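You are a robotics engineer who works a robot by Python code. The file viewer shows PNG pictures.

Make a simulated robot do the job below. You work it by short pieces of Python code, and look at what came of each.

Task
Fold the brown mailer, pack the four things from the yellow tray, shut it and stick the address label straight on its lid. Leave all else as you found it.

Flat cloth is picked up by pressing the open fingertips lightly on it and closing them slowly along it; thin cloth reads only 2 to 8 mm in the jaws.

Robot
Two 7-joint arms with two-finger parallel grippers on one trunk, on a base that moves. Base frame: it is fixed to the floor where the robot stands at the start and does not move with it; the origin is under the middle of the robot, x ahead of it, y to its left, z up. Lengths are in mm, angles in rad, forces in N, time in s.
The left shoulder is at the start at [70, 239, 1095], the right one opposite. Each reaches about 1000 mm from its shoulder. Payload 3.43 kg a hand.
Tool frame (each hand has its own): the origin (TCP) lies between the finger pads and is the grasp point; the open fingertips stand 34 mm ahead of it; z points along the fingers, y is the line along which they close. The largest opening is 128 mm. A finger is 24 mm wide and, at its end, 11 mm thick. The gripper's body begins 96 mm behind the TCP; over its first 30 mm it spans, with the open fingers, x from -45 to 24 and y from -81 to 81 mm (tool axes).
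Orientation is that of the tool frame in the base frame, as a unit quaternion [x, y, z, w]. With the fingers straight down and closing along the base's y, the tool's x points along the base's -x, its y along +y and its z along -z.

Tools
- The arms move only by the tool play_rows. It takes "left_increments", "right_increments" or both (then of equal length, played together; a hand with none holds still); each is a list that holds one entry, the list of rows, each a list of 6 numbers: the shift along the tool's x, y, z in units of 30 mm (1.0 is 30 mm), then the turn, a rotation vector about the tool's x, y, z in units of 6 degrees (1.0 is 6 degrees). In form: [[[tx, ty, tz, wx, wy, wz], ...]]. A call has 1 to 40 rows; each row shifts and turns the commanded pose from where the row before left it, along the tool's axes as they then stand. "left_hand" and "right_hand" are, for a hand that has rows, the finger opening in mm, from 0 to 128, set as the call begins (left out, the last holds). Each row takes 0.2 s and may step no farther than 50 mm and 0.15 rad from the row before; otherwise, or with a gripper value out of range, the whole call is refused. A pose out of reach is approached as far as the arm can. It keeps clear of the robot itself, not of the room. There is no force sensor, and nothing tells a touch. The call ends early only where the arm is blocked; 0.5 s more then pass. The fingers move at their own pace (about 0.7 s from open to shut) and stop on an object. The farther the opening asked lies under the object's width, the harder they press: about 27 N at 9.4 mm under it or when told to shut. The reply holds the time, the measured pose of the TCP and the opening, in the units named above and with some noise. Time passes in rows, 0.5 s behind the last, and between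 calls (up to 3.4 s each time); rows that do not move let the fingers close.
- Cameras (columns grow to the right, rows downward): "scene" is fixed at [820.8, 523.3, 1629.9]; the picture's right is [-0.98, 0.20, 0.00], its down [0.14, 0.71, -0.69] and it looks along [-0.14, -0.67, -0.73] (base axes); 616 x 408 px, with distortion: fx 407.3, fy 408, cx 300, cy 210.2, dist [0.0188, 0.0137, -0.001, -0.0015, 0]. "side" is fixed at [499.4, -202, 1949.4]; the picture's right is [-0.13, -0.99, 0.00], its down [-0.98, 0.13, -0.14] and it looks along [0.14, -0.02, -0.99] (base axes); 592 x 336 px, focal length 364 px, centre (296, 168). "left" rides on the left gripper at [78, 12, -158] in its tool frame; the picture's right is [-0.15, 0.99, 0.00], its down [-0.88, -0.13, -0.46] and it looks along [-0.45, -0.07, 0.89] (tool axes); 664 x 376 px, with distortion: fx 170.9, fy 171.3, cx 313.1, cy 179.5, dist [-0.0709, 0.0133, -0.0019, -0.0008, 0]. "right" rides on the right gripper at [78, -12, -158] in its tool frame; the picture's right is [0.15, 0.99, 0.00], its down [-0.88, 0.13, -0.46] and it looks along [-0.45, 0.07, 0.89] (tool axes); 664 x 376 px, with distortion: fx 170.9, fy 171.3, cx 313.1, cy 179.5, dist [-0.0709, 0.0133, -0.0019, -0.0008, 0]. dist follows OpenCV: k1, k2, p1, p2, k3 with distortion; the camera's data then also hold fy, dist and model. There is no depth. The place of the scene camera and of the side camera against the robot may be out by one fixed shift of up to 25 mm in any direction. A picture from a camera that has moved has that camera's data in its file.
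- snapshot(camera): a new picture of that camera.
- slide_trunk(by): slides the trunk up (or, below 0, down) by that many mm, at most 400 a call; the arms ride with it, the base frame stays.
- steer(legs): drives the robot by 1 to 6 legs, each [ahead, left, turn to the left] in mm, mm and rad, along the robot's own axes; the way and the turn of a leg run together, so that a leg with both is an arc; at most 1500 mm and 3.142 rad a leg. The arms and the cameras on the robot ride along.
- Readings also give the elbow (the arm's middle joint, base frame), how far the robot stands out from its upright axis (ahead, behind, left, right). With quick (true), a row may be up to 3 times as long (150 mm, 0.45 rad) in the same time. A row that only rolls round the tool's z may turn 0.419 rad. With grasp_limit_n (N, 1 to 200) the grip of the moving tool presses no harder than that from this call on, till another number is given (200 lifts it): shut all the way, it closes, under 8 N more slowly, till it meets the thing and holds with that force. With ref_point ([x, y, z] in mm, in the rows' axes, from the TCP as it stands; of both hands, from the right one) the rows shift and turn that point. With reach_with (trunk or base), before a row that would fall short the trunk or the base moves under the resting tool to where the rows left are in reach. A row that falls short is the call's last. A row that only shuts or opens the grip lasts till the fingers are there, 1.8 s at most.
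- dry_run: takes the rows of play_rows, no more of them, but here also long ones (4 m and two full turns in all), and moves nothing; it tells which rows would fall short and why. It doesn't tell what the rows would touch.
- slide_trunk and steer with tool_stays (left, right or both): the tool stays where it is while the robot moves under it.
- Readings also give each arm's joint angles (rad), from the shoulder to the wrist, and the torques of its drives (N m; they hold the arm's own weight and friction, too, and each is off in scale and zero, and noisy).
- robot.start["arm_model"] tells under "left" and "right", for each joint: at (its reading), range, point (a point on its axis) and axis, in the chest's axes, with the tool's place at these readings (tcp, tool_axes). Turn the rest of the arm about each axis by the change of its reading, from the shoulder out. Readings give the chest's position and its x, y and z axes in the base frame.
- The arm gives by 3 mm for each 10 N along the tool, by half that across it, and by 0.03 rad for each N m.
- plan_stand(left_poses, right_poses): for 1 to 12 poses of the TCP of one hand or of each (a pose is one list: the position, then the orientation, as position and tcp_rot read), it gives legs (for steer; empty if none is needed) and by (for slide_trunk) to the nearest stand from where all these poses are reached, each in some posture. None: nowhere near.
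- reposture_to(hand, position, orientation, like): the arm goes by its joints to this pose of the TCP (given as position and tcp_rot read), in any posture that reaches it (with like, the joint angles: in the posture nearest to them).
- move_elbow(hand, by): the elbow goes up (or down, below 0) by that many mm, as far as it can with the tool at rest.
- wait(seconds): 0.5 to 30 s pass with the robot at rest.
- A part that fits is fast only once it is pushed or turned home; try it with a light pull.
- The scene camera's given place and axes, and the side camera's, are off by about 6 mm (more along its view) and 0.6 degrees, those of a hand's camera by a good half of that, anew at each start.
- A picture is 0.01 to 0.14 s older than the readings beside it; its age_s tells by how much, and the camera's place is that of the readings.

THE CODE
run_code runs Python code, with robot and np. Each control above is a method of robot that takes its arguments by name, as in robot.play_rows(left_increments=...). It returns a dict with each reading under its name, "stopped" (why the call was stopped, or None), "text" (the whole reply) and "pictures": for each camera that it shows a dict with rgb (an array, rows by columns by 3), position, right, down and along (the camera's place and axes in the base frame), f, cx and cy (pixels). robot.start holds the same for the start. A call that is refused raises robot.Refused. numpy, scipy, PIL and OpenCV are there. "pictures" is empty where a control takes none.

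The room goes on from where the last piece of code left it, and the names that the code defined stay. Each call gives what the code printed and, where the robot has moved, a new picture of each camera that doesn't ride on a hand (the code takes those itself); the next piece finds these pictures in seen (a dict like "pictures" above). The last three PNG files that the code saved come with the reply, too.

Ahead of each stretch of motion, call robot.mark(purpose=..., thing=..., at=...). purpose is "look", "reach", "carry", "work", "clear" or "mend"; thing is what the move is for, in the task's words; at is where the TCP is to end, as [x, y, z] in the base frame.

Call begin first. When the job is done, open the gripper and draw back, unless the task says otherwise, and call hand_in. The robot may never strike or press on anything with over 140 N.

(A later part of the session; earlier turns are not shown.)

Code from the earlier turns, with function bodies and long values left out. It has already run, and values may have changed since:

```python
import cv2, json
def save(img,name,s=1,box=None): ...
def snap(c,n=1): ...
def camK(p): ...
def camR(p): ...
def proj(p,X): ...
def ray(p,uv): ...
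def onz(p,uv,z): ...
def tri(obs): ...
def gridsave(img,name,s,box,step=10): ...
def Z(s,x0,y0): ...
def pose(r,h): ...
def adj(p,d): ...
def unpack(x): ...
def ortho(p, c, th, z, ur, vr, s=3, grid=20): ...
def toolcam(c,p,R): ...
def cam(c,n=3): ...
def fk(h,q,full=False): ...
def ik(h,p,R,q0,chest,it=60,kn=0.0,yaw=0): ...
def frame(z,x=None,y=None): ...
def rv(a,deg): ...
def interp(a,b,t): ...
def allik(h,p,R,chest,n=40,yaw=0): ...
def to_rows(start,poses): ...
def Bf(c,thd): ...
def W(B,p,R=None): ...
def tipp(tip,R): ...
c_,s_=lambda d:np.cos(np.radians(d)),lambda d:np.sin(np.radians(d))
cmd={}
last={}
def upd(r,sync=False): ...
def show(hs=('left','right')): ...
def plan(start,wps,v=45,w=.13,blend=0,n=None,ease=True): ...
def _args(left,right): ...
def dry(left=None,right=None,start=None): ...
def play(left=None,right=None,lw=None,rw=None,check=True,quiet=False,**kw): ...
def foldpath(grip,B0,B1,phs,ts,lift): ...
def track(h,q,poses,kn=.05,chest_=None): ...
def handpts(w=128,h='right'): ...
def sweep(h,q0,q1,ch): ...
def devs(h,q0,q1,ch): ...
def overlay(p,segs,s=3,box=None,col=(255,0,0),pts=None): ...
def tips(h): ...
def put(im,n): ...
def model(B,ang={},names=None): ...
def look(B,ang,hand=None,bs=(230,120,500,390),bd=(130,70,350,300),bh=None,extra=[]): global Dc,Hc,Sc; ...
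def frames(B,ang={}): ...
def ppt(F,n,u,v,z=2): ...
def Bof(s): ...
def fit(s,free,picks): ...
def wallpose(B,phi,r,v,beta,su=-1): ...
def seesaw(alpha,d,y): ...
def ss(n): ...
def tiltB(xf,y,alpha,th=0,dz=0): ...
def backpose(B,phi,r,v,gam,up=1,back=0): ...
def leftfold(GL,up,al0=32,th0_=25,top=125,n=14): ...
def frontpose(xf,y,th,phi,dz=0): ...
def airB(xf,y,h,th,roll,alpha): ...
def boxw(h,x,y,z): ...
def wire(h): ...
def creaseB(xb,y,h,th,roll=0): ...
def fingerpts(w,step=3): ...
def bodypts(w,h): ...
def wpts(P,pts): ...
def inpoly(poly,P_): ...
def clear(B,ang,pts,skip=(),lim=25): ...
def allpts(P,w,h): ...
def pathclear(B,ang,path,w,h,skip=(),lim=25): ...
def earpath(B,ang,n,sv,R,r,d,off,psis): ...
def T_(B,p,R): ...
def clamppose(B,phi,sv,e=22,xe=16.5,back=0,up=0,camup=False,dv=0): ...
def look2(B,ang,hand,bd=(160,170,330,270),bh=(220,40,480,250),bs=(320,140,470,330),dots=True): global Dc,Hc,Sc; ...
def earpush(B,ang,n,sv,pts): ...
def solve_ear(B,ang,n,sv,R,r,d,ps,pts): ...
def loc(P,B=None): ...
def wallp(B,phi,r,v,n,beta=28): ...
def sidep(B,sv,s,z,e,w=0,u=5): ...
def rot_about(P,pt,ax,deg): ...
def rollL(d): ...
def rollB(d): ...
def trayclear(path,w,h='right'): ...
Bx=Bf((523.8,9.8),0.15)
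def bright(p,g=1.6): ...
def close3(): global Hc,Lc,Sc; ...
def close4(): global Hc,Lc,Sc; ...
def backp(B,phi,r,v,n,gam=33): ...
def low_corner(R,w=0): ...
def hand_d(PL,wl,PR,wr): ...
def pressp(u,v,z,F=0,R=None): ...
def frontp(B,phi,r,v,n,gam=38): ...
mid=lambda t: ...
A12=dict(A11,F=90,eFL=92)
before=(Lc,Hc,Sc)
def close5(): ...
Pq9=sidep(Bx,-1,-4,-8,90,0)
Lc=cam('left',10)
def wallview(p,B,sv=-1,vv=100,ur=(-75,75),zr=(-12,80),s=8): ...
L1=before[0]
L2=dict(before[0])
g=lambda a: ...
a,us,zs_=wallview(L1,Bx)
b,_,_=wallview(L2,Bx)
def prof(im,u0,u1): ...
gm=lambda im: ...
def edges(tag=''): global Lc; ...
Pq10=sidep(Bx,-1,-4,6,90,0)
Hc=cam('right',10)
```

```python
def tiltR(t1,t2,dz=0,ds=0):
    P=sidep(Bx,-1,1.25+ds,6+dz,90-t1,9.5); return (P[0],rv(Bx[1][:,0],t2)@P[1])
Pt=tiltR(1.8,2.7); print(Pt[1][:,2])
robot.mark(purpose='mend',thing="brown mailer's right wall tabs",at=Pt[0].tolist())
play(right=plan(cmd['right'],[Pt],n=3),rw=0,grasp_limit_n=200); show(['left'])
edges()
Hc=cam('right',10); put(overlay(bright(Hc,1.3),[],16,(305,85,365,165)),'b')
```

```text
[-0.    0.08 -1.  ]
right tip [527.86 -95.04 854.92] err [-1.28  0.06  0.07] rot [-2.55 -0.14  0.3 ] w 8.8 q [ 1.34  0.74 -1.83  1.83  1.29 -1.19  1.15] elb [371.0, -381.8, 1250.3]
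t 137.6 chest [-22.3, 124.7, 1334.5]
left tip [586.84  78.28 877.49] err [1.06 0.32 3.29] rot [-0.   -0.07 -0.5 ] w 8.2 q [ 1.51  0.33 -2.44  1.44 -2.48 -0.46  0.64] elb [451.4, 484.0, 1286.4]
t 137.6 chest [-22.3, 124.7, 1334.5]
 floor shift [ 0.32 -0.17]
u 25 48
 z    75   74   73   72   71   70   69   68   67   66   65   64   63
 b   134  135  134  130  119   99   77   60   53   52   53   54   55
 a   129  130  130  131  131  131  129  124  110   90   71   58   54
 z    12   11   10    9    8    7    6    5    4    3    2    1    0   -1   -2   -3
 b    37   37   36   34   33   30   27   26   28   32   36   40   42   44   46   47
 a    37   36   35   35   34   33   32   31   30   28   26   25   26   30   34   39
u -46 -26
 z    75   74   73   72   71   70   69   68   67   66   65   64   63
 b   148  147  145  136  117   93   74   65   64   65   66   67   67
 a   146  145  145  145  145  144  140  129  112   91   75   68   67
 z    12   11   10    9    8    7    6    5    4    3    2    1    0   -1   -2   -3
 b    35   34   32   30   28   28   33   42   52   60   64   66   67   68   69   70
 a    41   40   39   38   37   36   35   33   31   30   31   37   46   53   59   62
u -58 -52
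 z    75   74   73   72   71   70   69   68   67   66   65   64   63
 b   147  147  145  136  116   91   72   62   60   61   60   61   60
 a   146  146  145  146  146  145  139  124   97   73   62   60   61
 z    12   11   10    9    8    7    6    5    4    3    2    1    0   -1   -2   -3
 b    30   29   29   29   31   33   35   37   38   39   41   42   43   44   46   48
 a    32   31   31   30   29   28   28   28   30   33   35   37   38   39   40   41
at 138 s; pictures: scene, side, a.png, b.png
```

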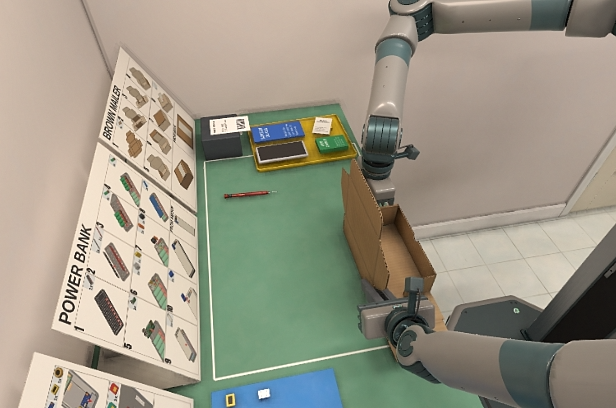

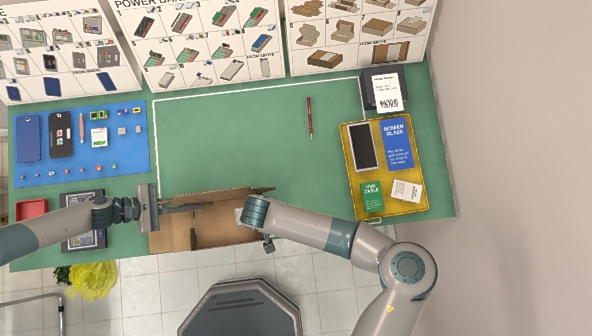

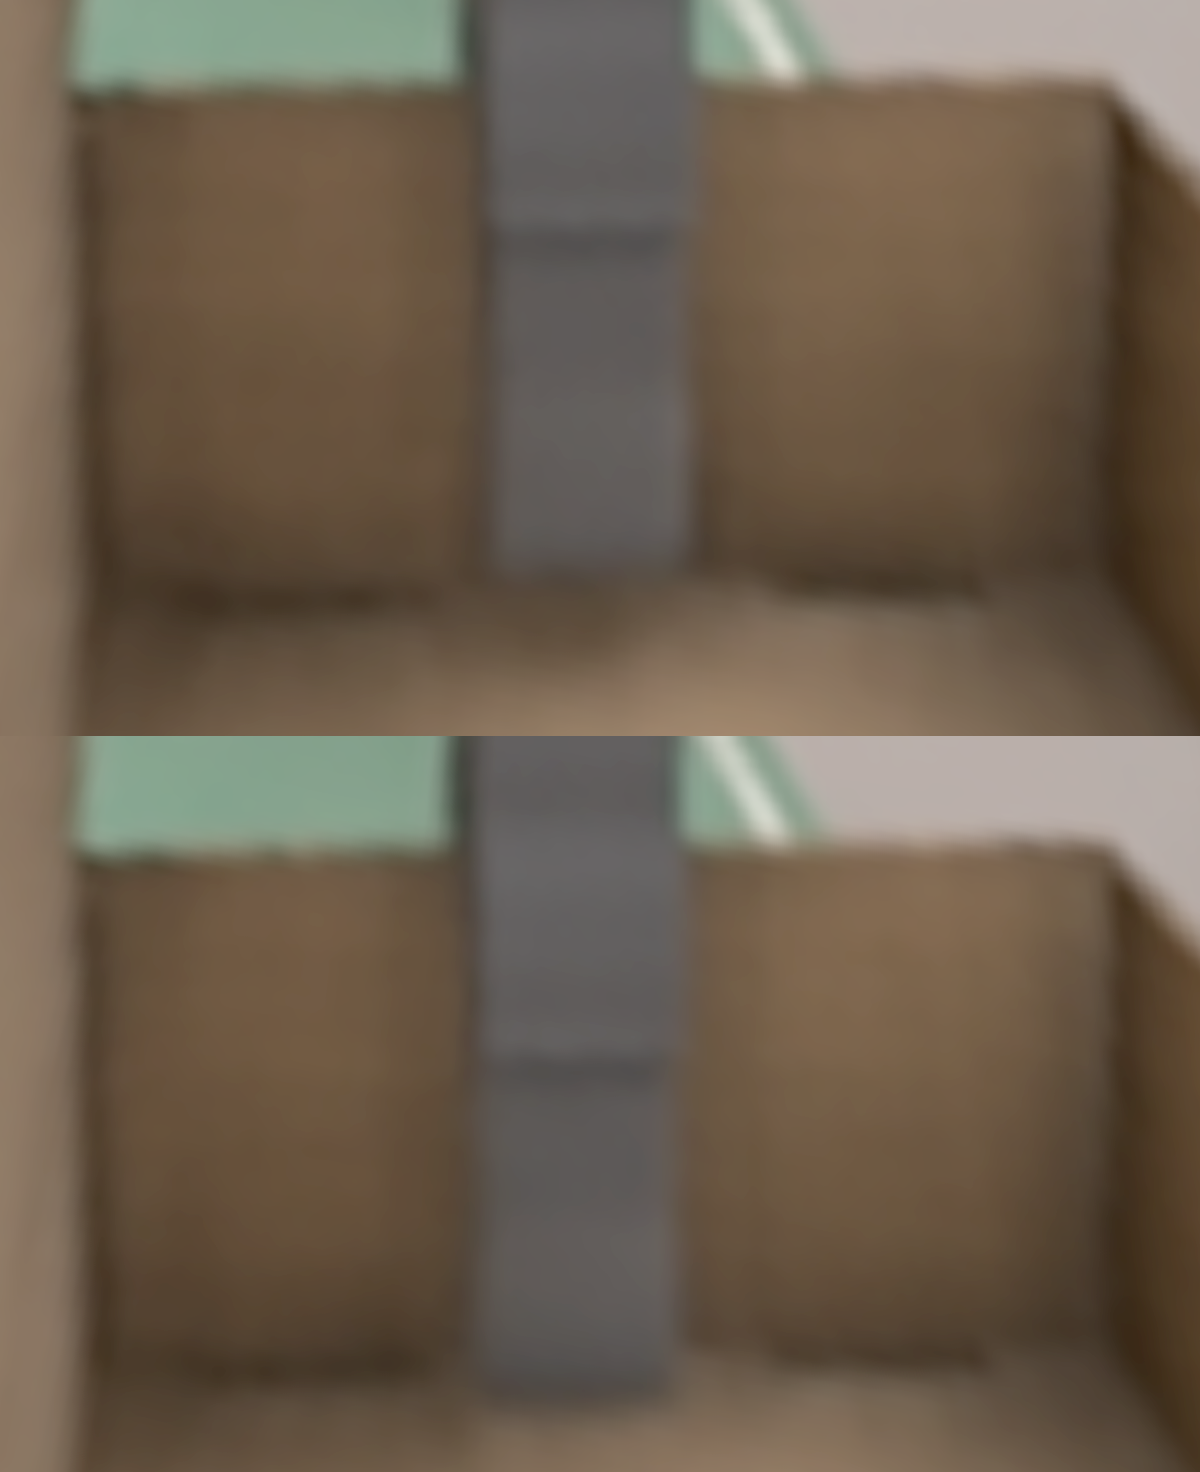

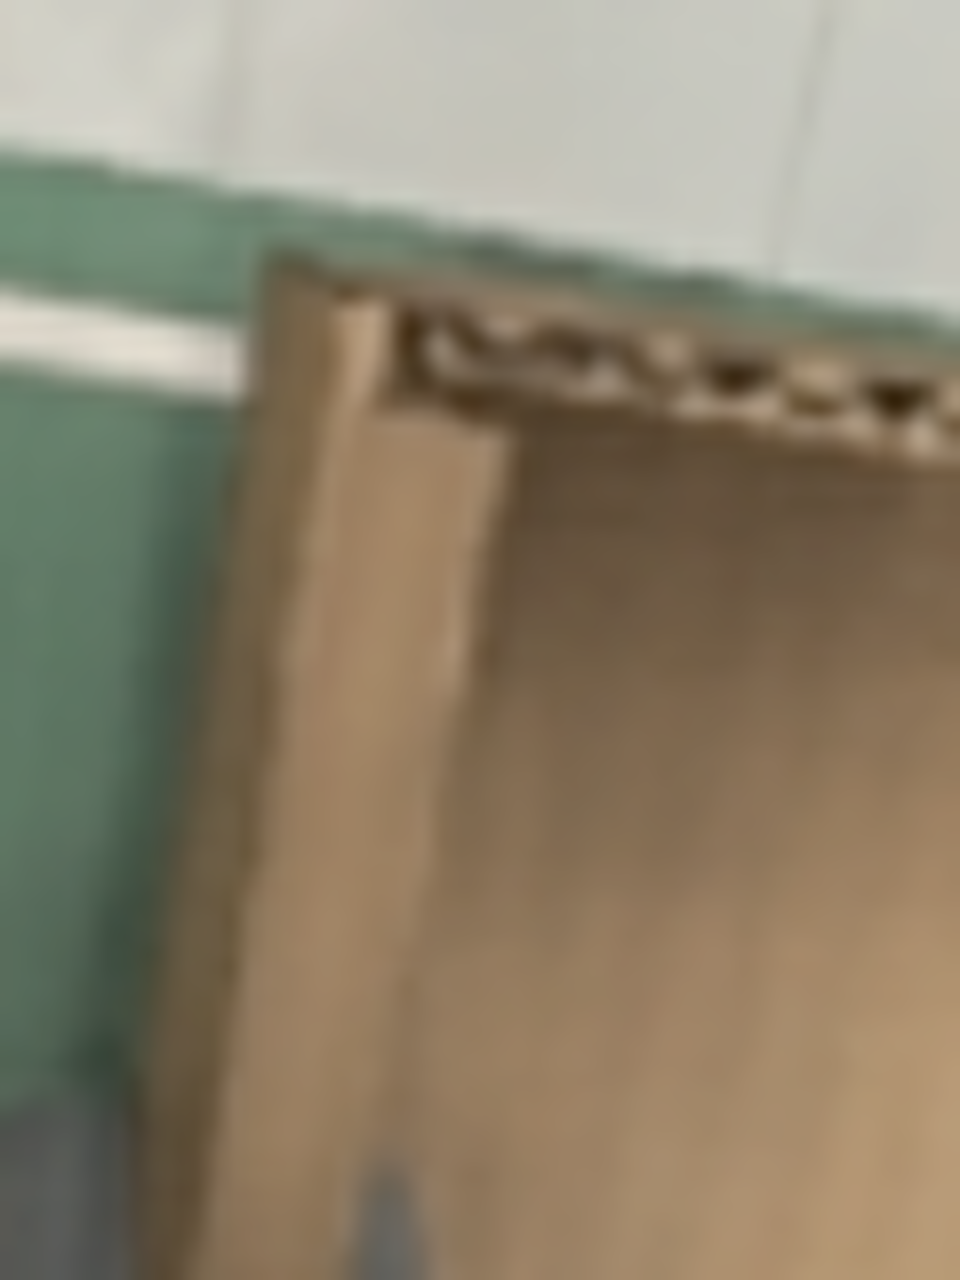

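```python
Pt=tiltR(3.3,2.7)
play(right=plan(cmd['right'],[Pt],n=2)); show(['left'])
if 9.5<last['right_width']<10.8:
    robot.mark(purpose='work',thing="brown mailer's right wall tabs",at=Pt[0].tolist())
    play(right=plan(cmd['right'],[tiltR(3.3,2.7,-16.5)],n=5)); show(['left'])
edges()
Hc=cam('right',10); put(overlay(bright(Hc,1.3),[],16,(305,85,365,165)),'b')
```

```text
right tip [528.03 -94.83 855.05] err [-1.18  0.55  0.08] rot [-3.02 -0.26  0.3 ] w 9.5 q [ 1.33  0.75 -1.82  1.83  1.3  -1.18  1.14] elb [368.6, -383.6, 1249.0]
t 138.4 chest [-22.4, 124.7, 1334.5]
left tip [585.47  78.85 877.74] err [-0.24  0.92  3.49] rot [-0.11 -0.04 -0.61] w 8.2 q [ 1.51  0.33 -2.44  1.44 -2.48 -0.46  0.64] elb [451.4, 484.0, 1286.4]
t 138.4 chest [-22.4, 124.7, 1334.5]
 floor shift [ 0.37 -0.05]
u 25 48
 z    75   74   73   72   71   70   69   68   67   66   65   64   63
 b   134  135  134  130  119   99   77   60   53   52   53   54   55
 a   132  132  132  133  133  133  134  133  129  117   99   78   63
 z    12   11   10    9    8    7    6    5    4    3    2    1    0   -1   -2   -3
 b    37   37   36   34   33   30   27   26   28   32   36   40   42   44   46   47
 a    40   39   39   38   37   36   36   34   33   32   31   28   27   27   30   35
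u -46 -26
 z    75   74   73   72   71   70   69   68   67   66   65   64   63
 b   148  147  145  136  117   93   74   65   64   65   66   67   67
 a   148  148  147  147  147  147  146  144  137  121   99   79   70
 z    12   11   10    9    8    7    6    5    4    3    2    1    0   -1   -2   -3
 b    35   34   32   30   28   28   33   42   52   60   64   66   67   68   69   70
 a    45   44   43   42   41   40   39   38   37   35   33   32   34   40   48   55
u -58 -52
 z    75   74   73   72   71   70   69   68   67   66   65   64   63
 b   147  147  145  136  116   91   72   62   60   61   60   61   60
 a   148  147  147  148  147  148  148  145  135  115   90   72   64
 z    12   11   10    9    8    7    6    5    4    3    2    1    0   -1   -2   -3
 b    30   29   29   29   31   33   35   37   38   39   41   42   43   44   46   48
 a    34   34   33   32   32   31   30   29   29   30   32   35   37   39   41   42
at 138 s; pictures: scene, side, a.png, b.png
```

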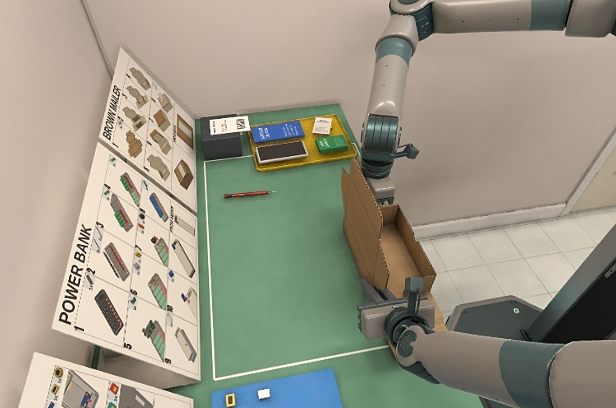

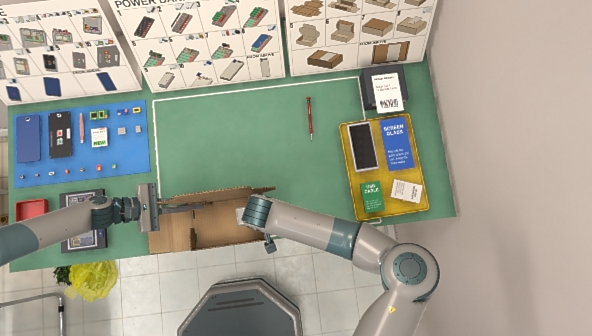

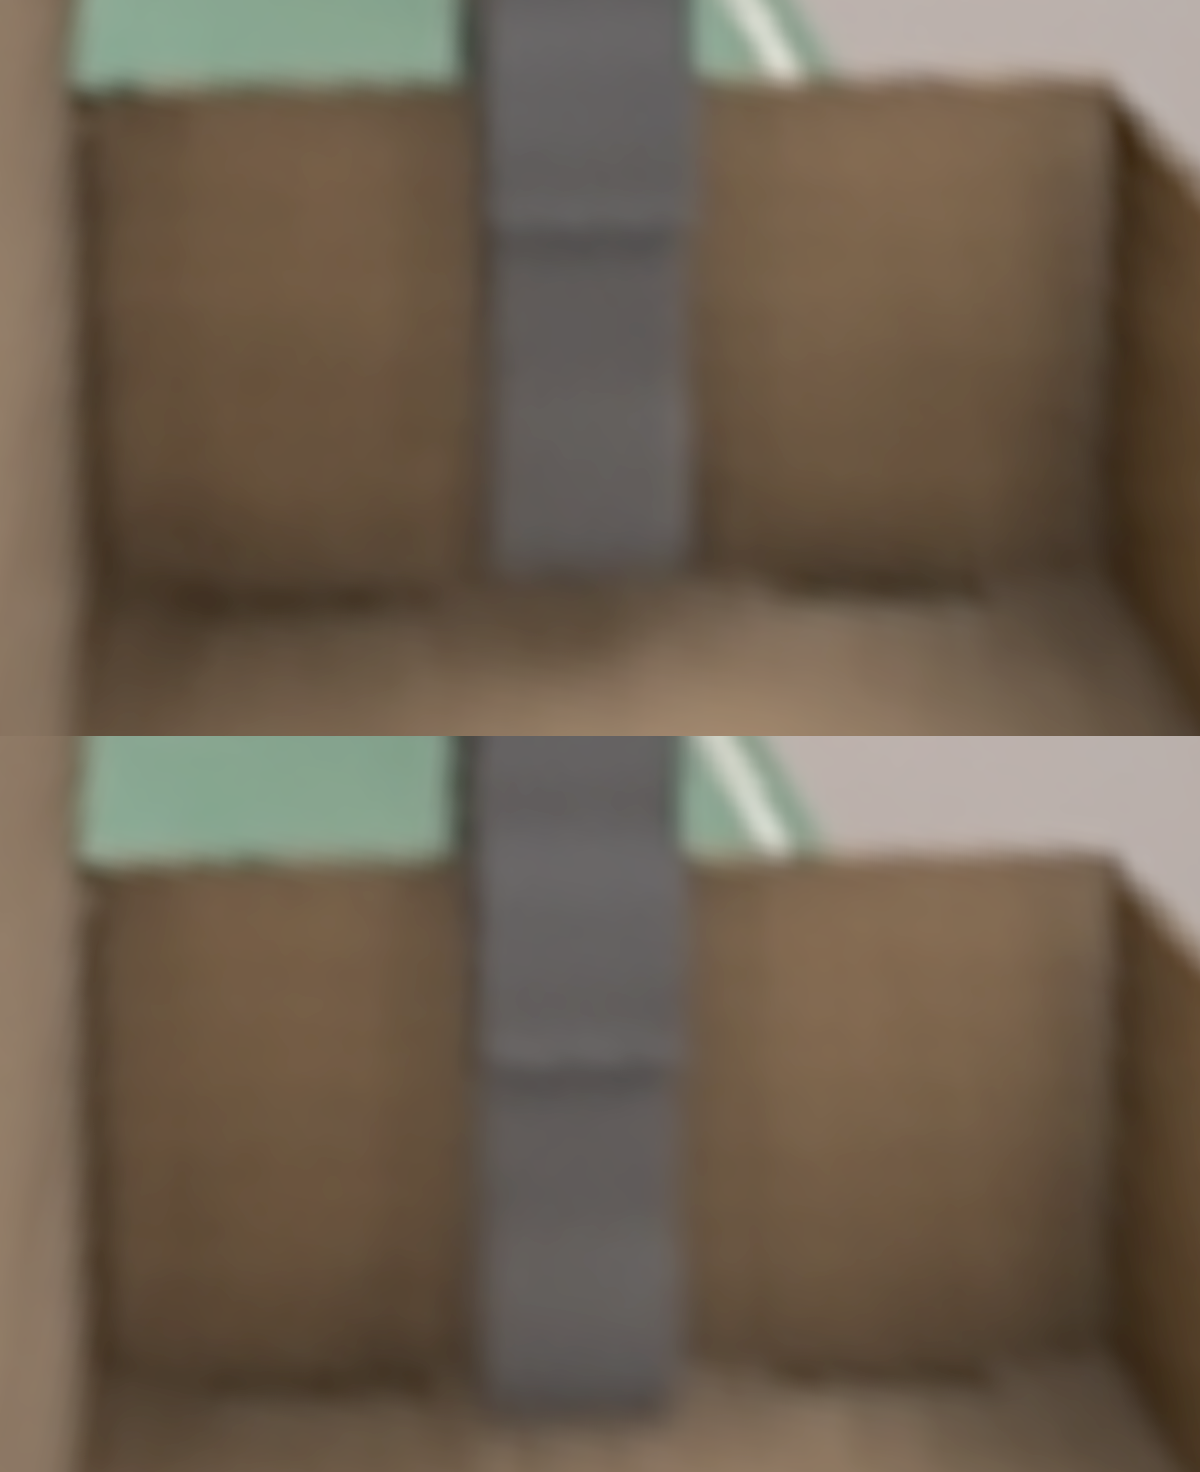

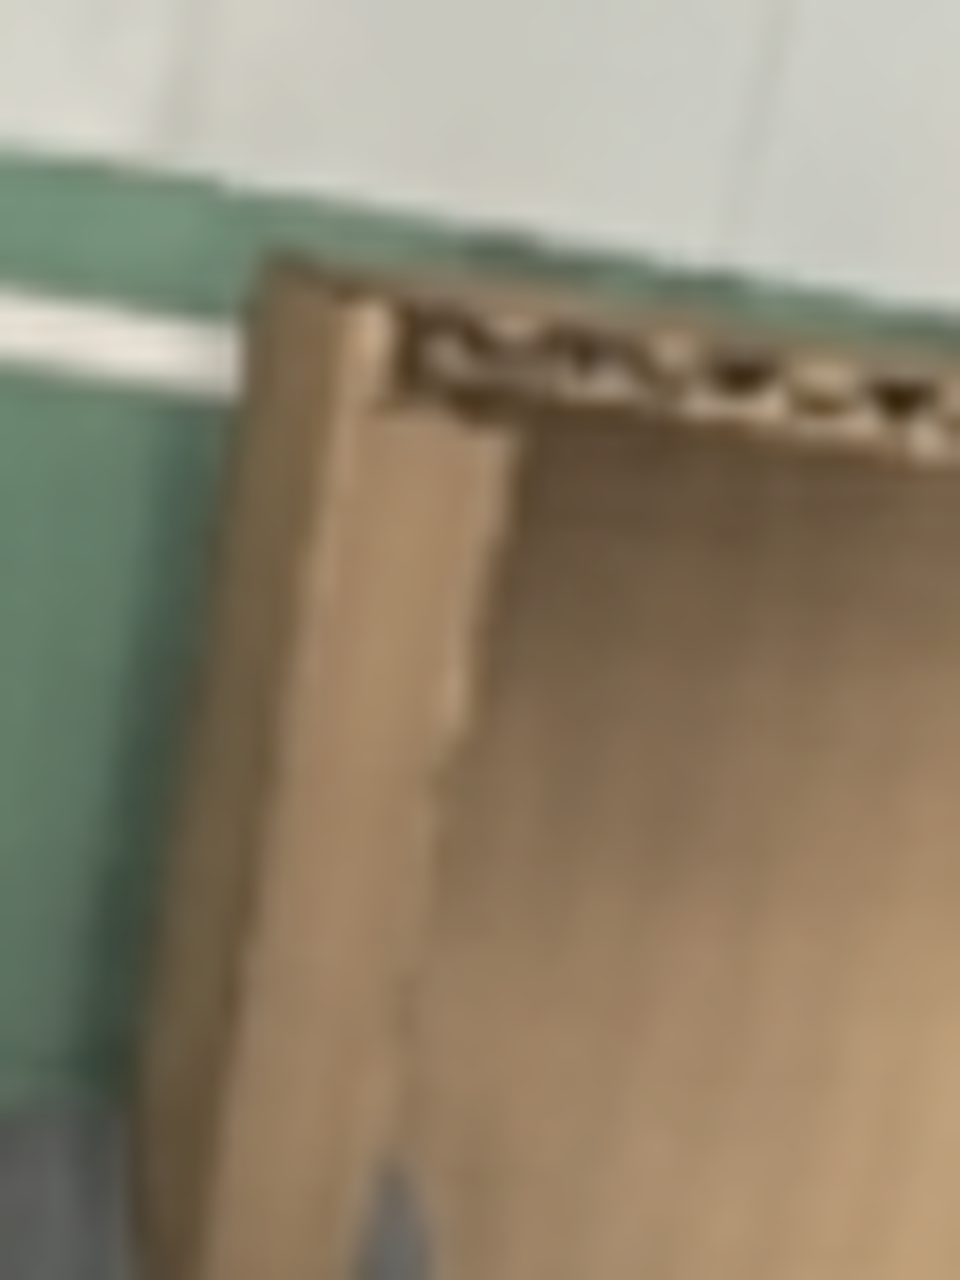

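```python
robot.mark(purpose='work',thing="brown mailer's right wall tabs",at=Pt[0].tolist())
play(right=[tiltR(3.8,2.7)]+plan(tiltR(3.8,2.7),[tiltR(3.8,2.7,-16.5)],n=5)); show(['left'])
edges()
Hc=cam('right',10); put(overlay(bright(Hc,1.3),[],16,(305,85,365,165)),'b')
```

```text
right tip [529.03 -94.89 854.08] err [-0.38  0.25 15.56] rot [-2.6  -0.61  0.39] w 10.6 q [ 1.34  0.75 -1.83  1.82  1.31 -1.15  1.12] elb [367.2, -383.2, 1247.7]
t 139.9 chest [-26.9, 126.6, 1333.2]
left tip [584.78  78.89 878.64] err [-1.04  1.02  4.29] rot [-0.29 -0.14 -0.46] w 8.1 q [ 1.51  0.33 -2.44  1.43 -2.48 -0.46  0.64] elb [453.7, 481.9, 1284.7]
t 139.9 chest [-26.9, 126.6, 1333.2]
 floor shift [ 0.39 -0.27]
u 25 48
 z    75   74   73   72   71   70   69   68   67   66   65   64   63
 b   134  135  134  130  119   99   77   60   53   52   53   54   55
 a   133  134  134  134  134  135  135  135  133  128  114   93   73
 z    12   11   10    9    8    7    6    5    4    3    2    1    0   -1   -2   -3
 b    37   37   36   34   33   30   27   26   28   32   36   40   42   44   46   47
 a    42   41   40   39   38   38   37   36   36   35   34   32   30   29   29   31
u -46 -26
 z    75   74   73   72   71   70   69   68   67   66   65   64   63
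 b   148  147  145  136  117   93   74   65   64   65   66   67   67
 a   150  149  149  149  149  148  148  147  143  133  114   93   78
 z    12   11   10    9    8    7    6    5    4    3    2    1    0   -1   -2   -3
 b    35   34   32   30   28   28   33   42   52   60   64   66   67   68   69   70
 a    47   46   45   44   43   42   41   40   39   37   36   35   35   38   44   51
u -58 -52
 z    75   74   73   72   71   70   69   68   67   66   65   64   63
 b   147  147  145  136  116   91   72   62   60   61   60   61   60
 a   149  149  149  149  149  149  150  149  144  130  106   83   69
 z    12   11   10    9    8    7    6    5    4    3    2    1    0   -1   -2   -3
 b    30   29   29   29   31   33   35   37   38   39   41   42   43   44   46   48
 a    36   35   35   34   34   33   32   31   30   30   31   33   36   38   40   41
at 140 s; pictures: scene, side, a.png, b.png
```

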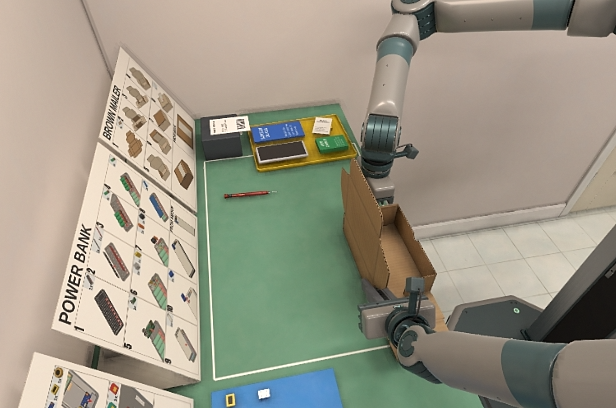

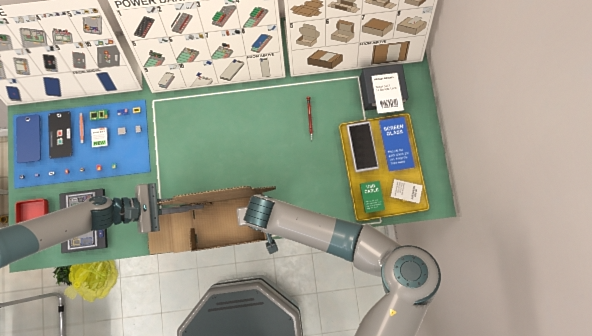

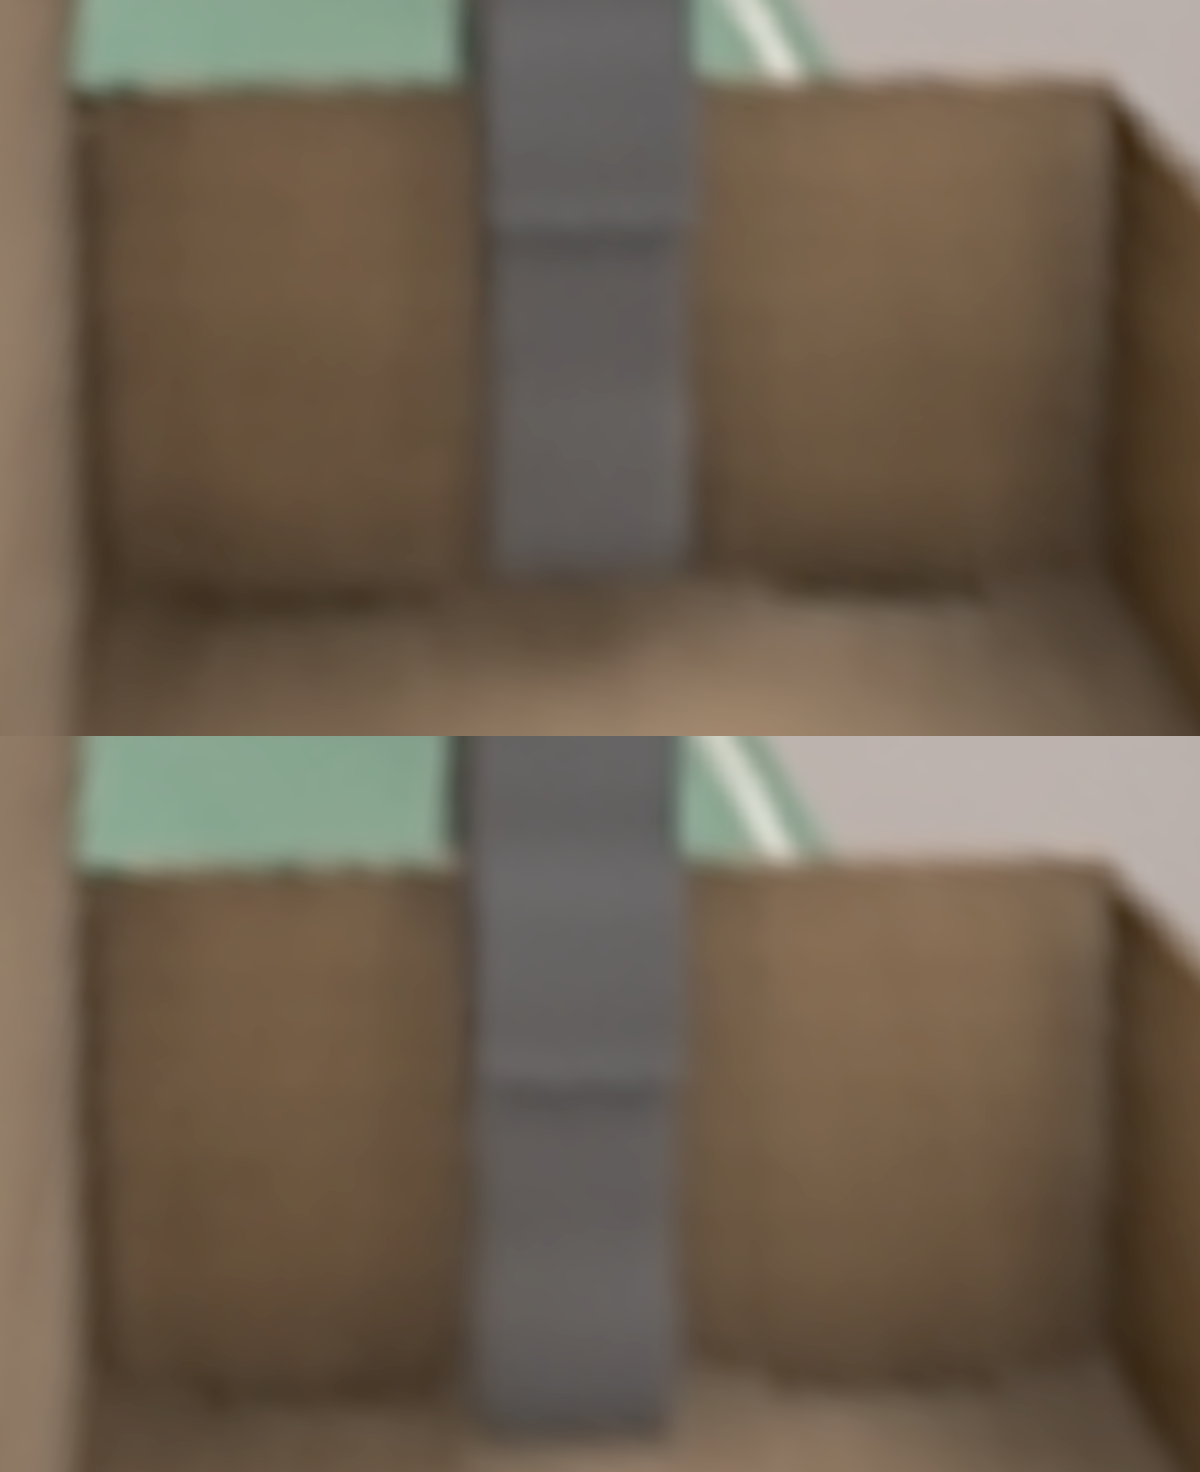

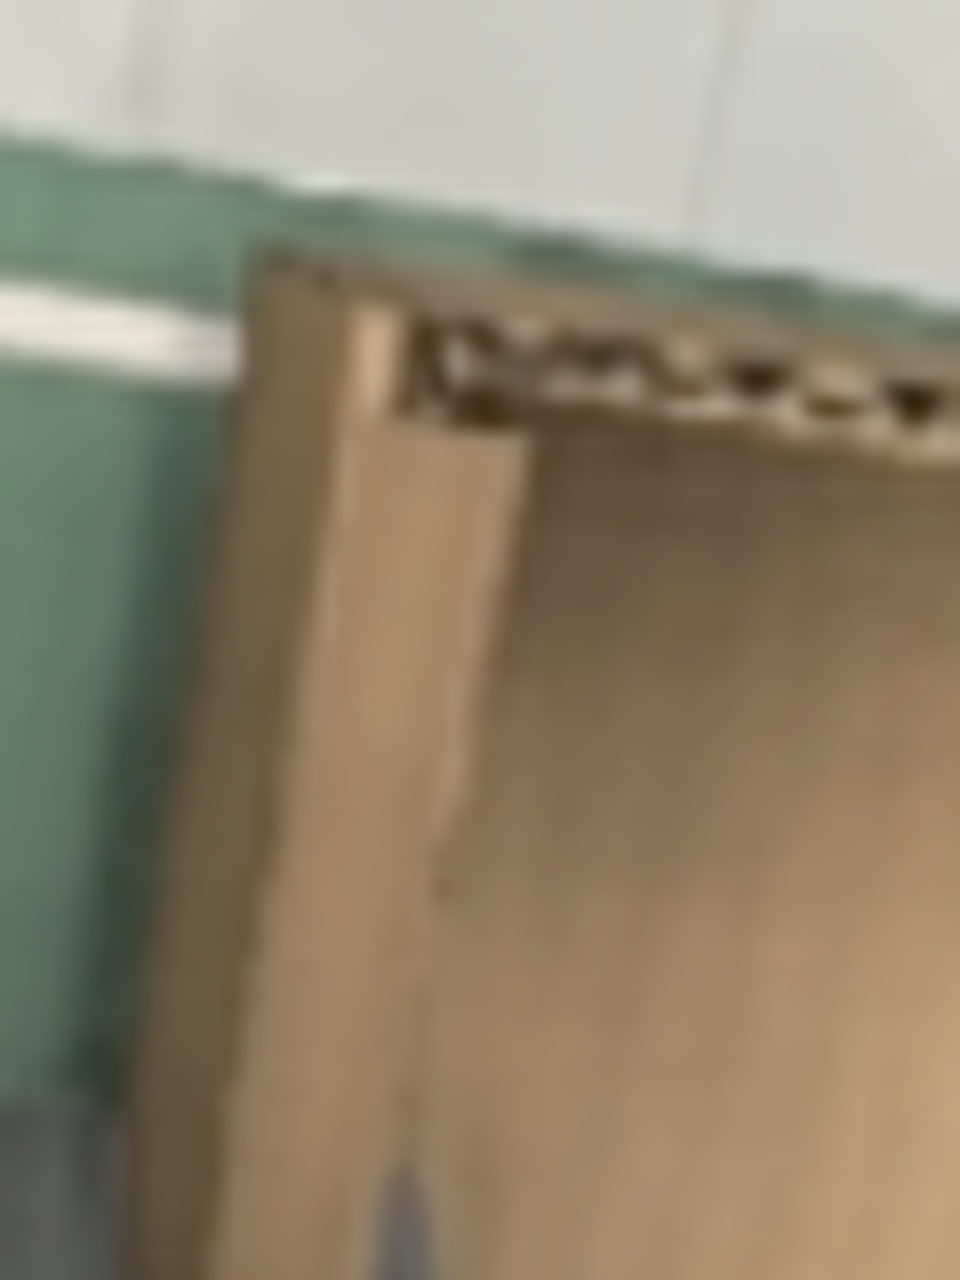

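```python
A14=dict(A12,B=83,F=91,eBL=94,eFL=92)
az,el=8,47
Rk=frame([c_(el)*s_(az),-c_(el)*c_(az),-s_(el)],x=[0,0,1])
def cornerp(u,v,z,Fz=0,Fh=0):
    """upper tip edge at v, lower tip edge at z"""
    h=np.array([s_(az),-c_(az),0]); tip=np.array([u,v,z])+np.array([0,11*s_(el),11*c_(el)])
    return T_(Bx,tip+Fz*(.075*h+[0,0,-.23])+Fh*(.22*h+[0,0,-.075]),Rk)
R0_=cmd['left'][1]; mid=lambda t: interp((np.zeros(3),R0_),(np.zeros(3),Rk),t)[1]
k1=plan(cmd['left'],[backp(Bx,86,28,100,6),backp(Bx,85,38,128,6),T_(Bx,(28,135,72),mid(.1)),T_(Bx,(-8,105,96),mid(.3))],v=30,blend=1)
k2=plan(k1[-1],[T_(Bx,(-36,10,85),mid(.9)),cornerp(-36,-70,22),cornerp(-36,-95,7)],v=40,blend=1.5)
RS=sidep(Bx,-1,-4,5,90,0)
for P in k1: print(loc(P),clear(Bx,A14,allpts(P,16,'left')))
for P in k2+[cornerp(-36,-101,3)]: print(loc(P),clear(Bx,A14,allpts(P,0,'left')),hand_d(P,0,RS,9))
print(dry(left=k1+k2+[cornerp(-36,-101,3,20,8)]))
# right hand astride the dust flap
def stradp(v,z,uc=55,F=0,e=62,yaw=0):
    """lowest tip edges at (v,z), jaws' middle at u=uc"""
    R=rv([0,0,1],yaw)@frame([0,c_(e),-s_(e)],y=[-1,0,0]); h=np.array([0,1,0.])
    return T_(Bx,np.array([uc,v,z])-11*R[:,0]+F*(.15*s_(e)*c_(e)*h+[0,0,-(.15+.15*s_(e)**2)]),R)
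Rs_=stradp(0,0)[1]; midr=lambda t: interp((np.zeros(3),RS[1]),(np.zeros(3),Rs_),t)[1]
s1=plan(RS,[sidep(Bx,-1,-4,50,90,0),T_(Bx,(8,-112,84),midr(.08)),T_(Bx,(25,-165,92),midr(.6)),stradp(-168,82,66),stradp(-103,76,66)],v=32,w=.14,blend=1)
LK=cornerp(-36,-101,3)
for P in s1: print(loc(P),clear(Bx,A14,allpts(P,40,'right')),hand_d(LK,0,P,40)[0])
print(clear(Bx,dict(A14,B=90),allpts(stradp(-102,66,48),40,'right')))
print(dry(right=[RS]+s1+[stradp(-102,66,48,60)]))
Q,e,m,dq,EL=track('right',np.array(last['right_joint angles']),[RS]+s1); print(e,m,dq,Q[-1],EL[:,1].min())
```

```text
[62.4 76.8 26.7] {'base': 15.0, 'B': 0.0, 'eBL': 0.1, 'lid': 8.9, 'dL': 7.1, 'table': 16.6}
[62.5 94.6 29.5] {'base': 17.9, 'B': 0.0, 'eBL': 0.1, 'lid': 16.5, 'dL': 13.9, 'oL': 19.2, 'table': 18.6}
[ 62.6 120.   37.8] {'B': 8.0, 'eBL': 8.0, 'lid': 24.1, 'dL': 20.9}
[ 47.7 131.1  54.4] {'B': 20.4, 'eBL': 19.6, 'dL': 16.0}
[ 28.4 132.3  71.1] {}
[  9.9 119.9  84.1] {}
[ -2.1 109.9  92.1] {}
[ -8. 105.  96.] {}
[-11.3  93.7  94.7] {} (np.float64(133.2), array([-22.,  86., 104.]))
[-18.   70.9  92. ] {} (np.float64(112.0), array([-23.,  63., 101.]))
[-28.   36.9  88.1] {} (np.float64(82.7), array([-27.,  29.,  97.]))
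[-35.    3.4  77.7] {'F': 19.0} (np.float64(63.5), array([-24.,   0.,  90.]))
[-36.  -26.7  56.7] {'F': 15.2} (np.float64(52.0), array([-24., -34.,  65.]))
[-36.  -56.1  34.6] {'base': 24.8, 'F': 6.4} (np.float64(27.0), array([-24., -63.,  43.]))
[-36.  -76.5  20.8] {'base': 11.0, 'F': 4.6, 'eFR': 18.8, 'oR': 21.8, 'iR': 14.8, 'table': 12.6} (np.float64(17.7), array([-24., -84.,  29.]))
[-36.  -87.   14.5] {'base': 4.7, 'F': 3.8, 'eFR': 8.3, 'oR': 11.3, 'iR': 4.3, 'table': 6.3} (np.float64(16.9), array([-24., -94.,  23.]))
[-36.  -93.   10.5] {'base': 0.7, 'F': 3.4, 'eFR': 2.3, 'oR': 5.3, 'iR': 0.1, 'table': 2.3} (np.float64(16.9), array([ -24., -100.,   19.]))
every row is in reach
[   5.  -104.5   15.5] {'base': 13.9, 'eFR': 19.0, 'eBR': 19.0, 'oR': 16.0, 'iR': 17.0, 'table': 15.5} 15.9
[   5.  -104.5   36.8] {'eFR': 19.0, 'eBR': 19.0, 'oR': 16.0, 'iR': 17.0} 15.9
[   6.6 -108.5   68.2] {'eFR': 24.6, 'eBR': 21.2, 'oR': 19.5, 'iR': 12.7} 20.5
[   9.8 -116.9   84.6] {'oR': 22.1, 'iR': 20.3} 27.3
[  13.  -125.7   85.8] {'oR': 21.5, 'iR': 22.2} 44.5
[  16.  -134.4   87.1] {'oR': 23.7} 58.0
[  18.8 -143.    88.4] {} 67.2
[  21.4 -151.7   89.8] {} 75.3
[  23.8 -160.3   91.2] {} 83.5
[  29.2 -164.2   91.5] {} 89.4
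[  38.2 -162.7   90.4] {} 92.2
[  47.1 -161.2   89.4] {'dR': 19.0} 95.6
[  55.7 -159.8   88.4] {'dR': 13.8} 99.4
[  64.2 -156.1   87.2] {'dR': 9.0} 102.2
[  66.  -124.9   84.1] {'lid': 19.8, 'dR': 0.2, 'oR': 24.9} 82.4
[  66.  -103.7   82.1] {'B': 19.3, 'eBR': 15.4, 'lid': 7.9, 'dR': 0.1, 'oR': 13.2, 'iR': 16.5} 71.8
[ 66.  -93.3  81.2] {'B': 16.4, 'eBR': 11.7, 'lid': 5.7, 'dR': 0.0, 'oR': 11.9, 'iR': 11.2} 67.7
{'B': 1.8, 'eBR': 4.6, 'lid': 1.5, 'tuck': 24.1, 'dR': 1.5, 'oR': 5.5, 'iR': 1.7}
every row is in reach
8.386138938583616e-06 0.5962879494082285 0.2095790736445413 [ 1.2   0.85 -1.46  1.6   1.72 -1.1  -0.95] -458.93032720463043
at 140 s; pictures: scene, side
```

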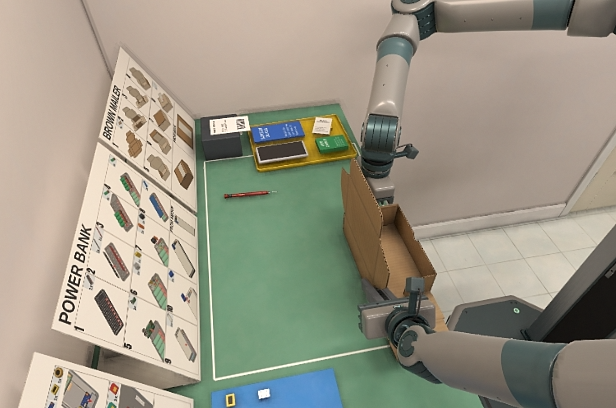

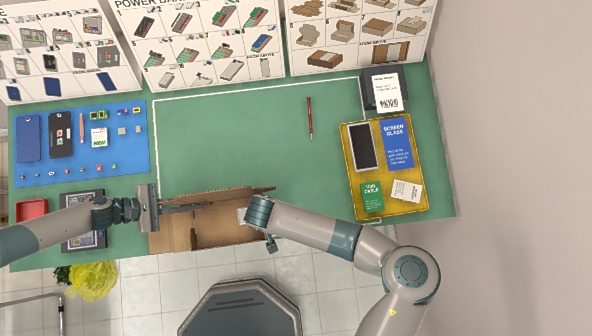

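```python
show()
print(A14,az,el)
```

```text
left tip [584.78  78.89 878.64] err [-1.04  1.02  4.29] rot [-0.29 -0.14 -0.46] w 8.1 q [ 1.51  0.33 -2.44  1.43 -2.48 -0.46  0.64] elb [453.7, 481.9, 1284.7]
right tip [529.03 -94.89 854.08] err [-0.38  0.25 15.56] rot [-2.6  -0.61  0.39] w 10.6 q [ 1.34  0.75 -1.83  1.82  1.31 -1.15  1.12] elb [367.2, -383.2, 1247.7]
t 139.9 chest [-26.9, 126.6, 1333.2]
{'F': 91, 'B': 83, 'eFR': 90, 'eBR': 90, 'eFL': 92, 'oR': 90, 'iR': 180, 'eBL': 94} 8 47
at 140 s; pictures: none, as the robot has not moved
```

```python
look(Bx,dict(A14,B=90),'left')
```

```text
at 140 s; pictures: a.png, b.png, c.png
```

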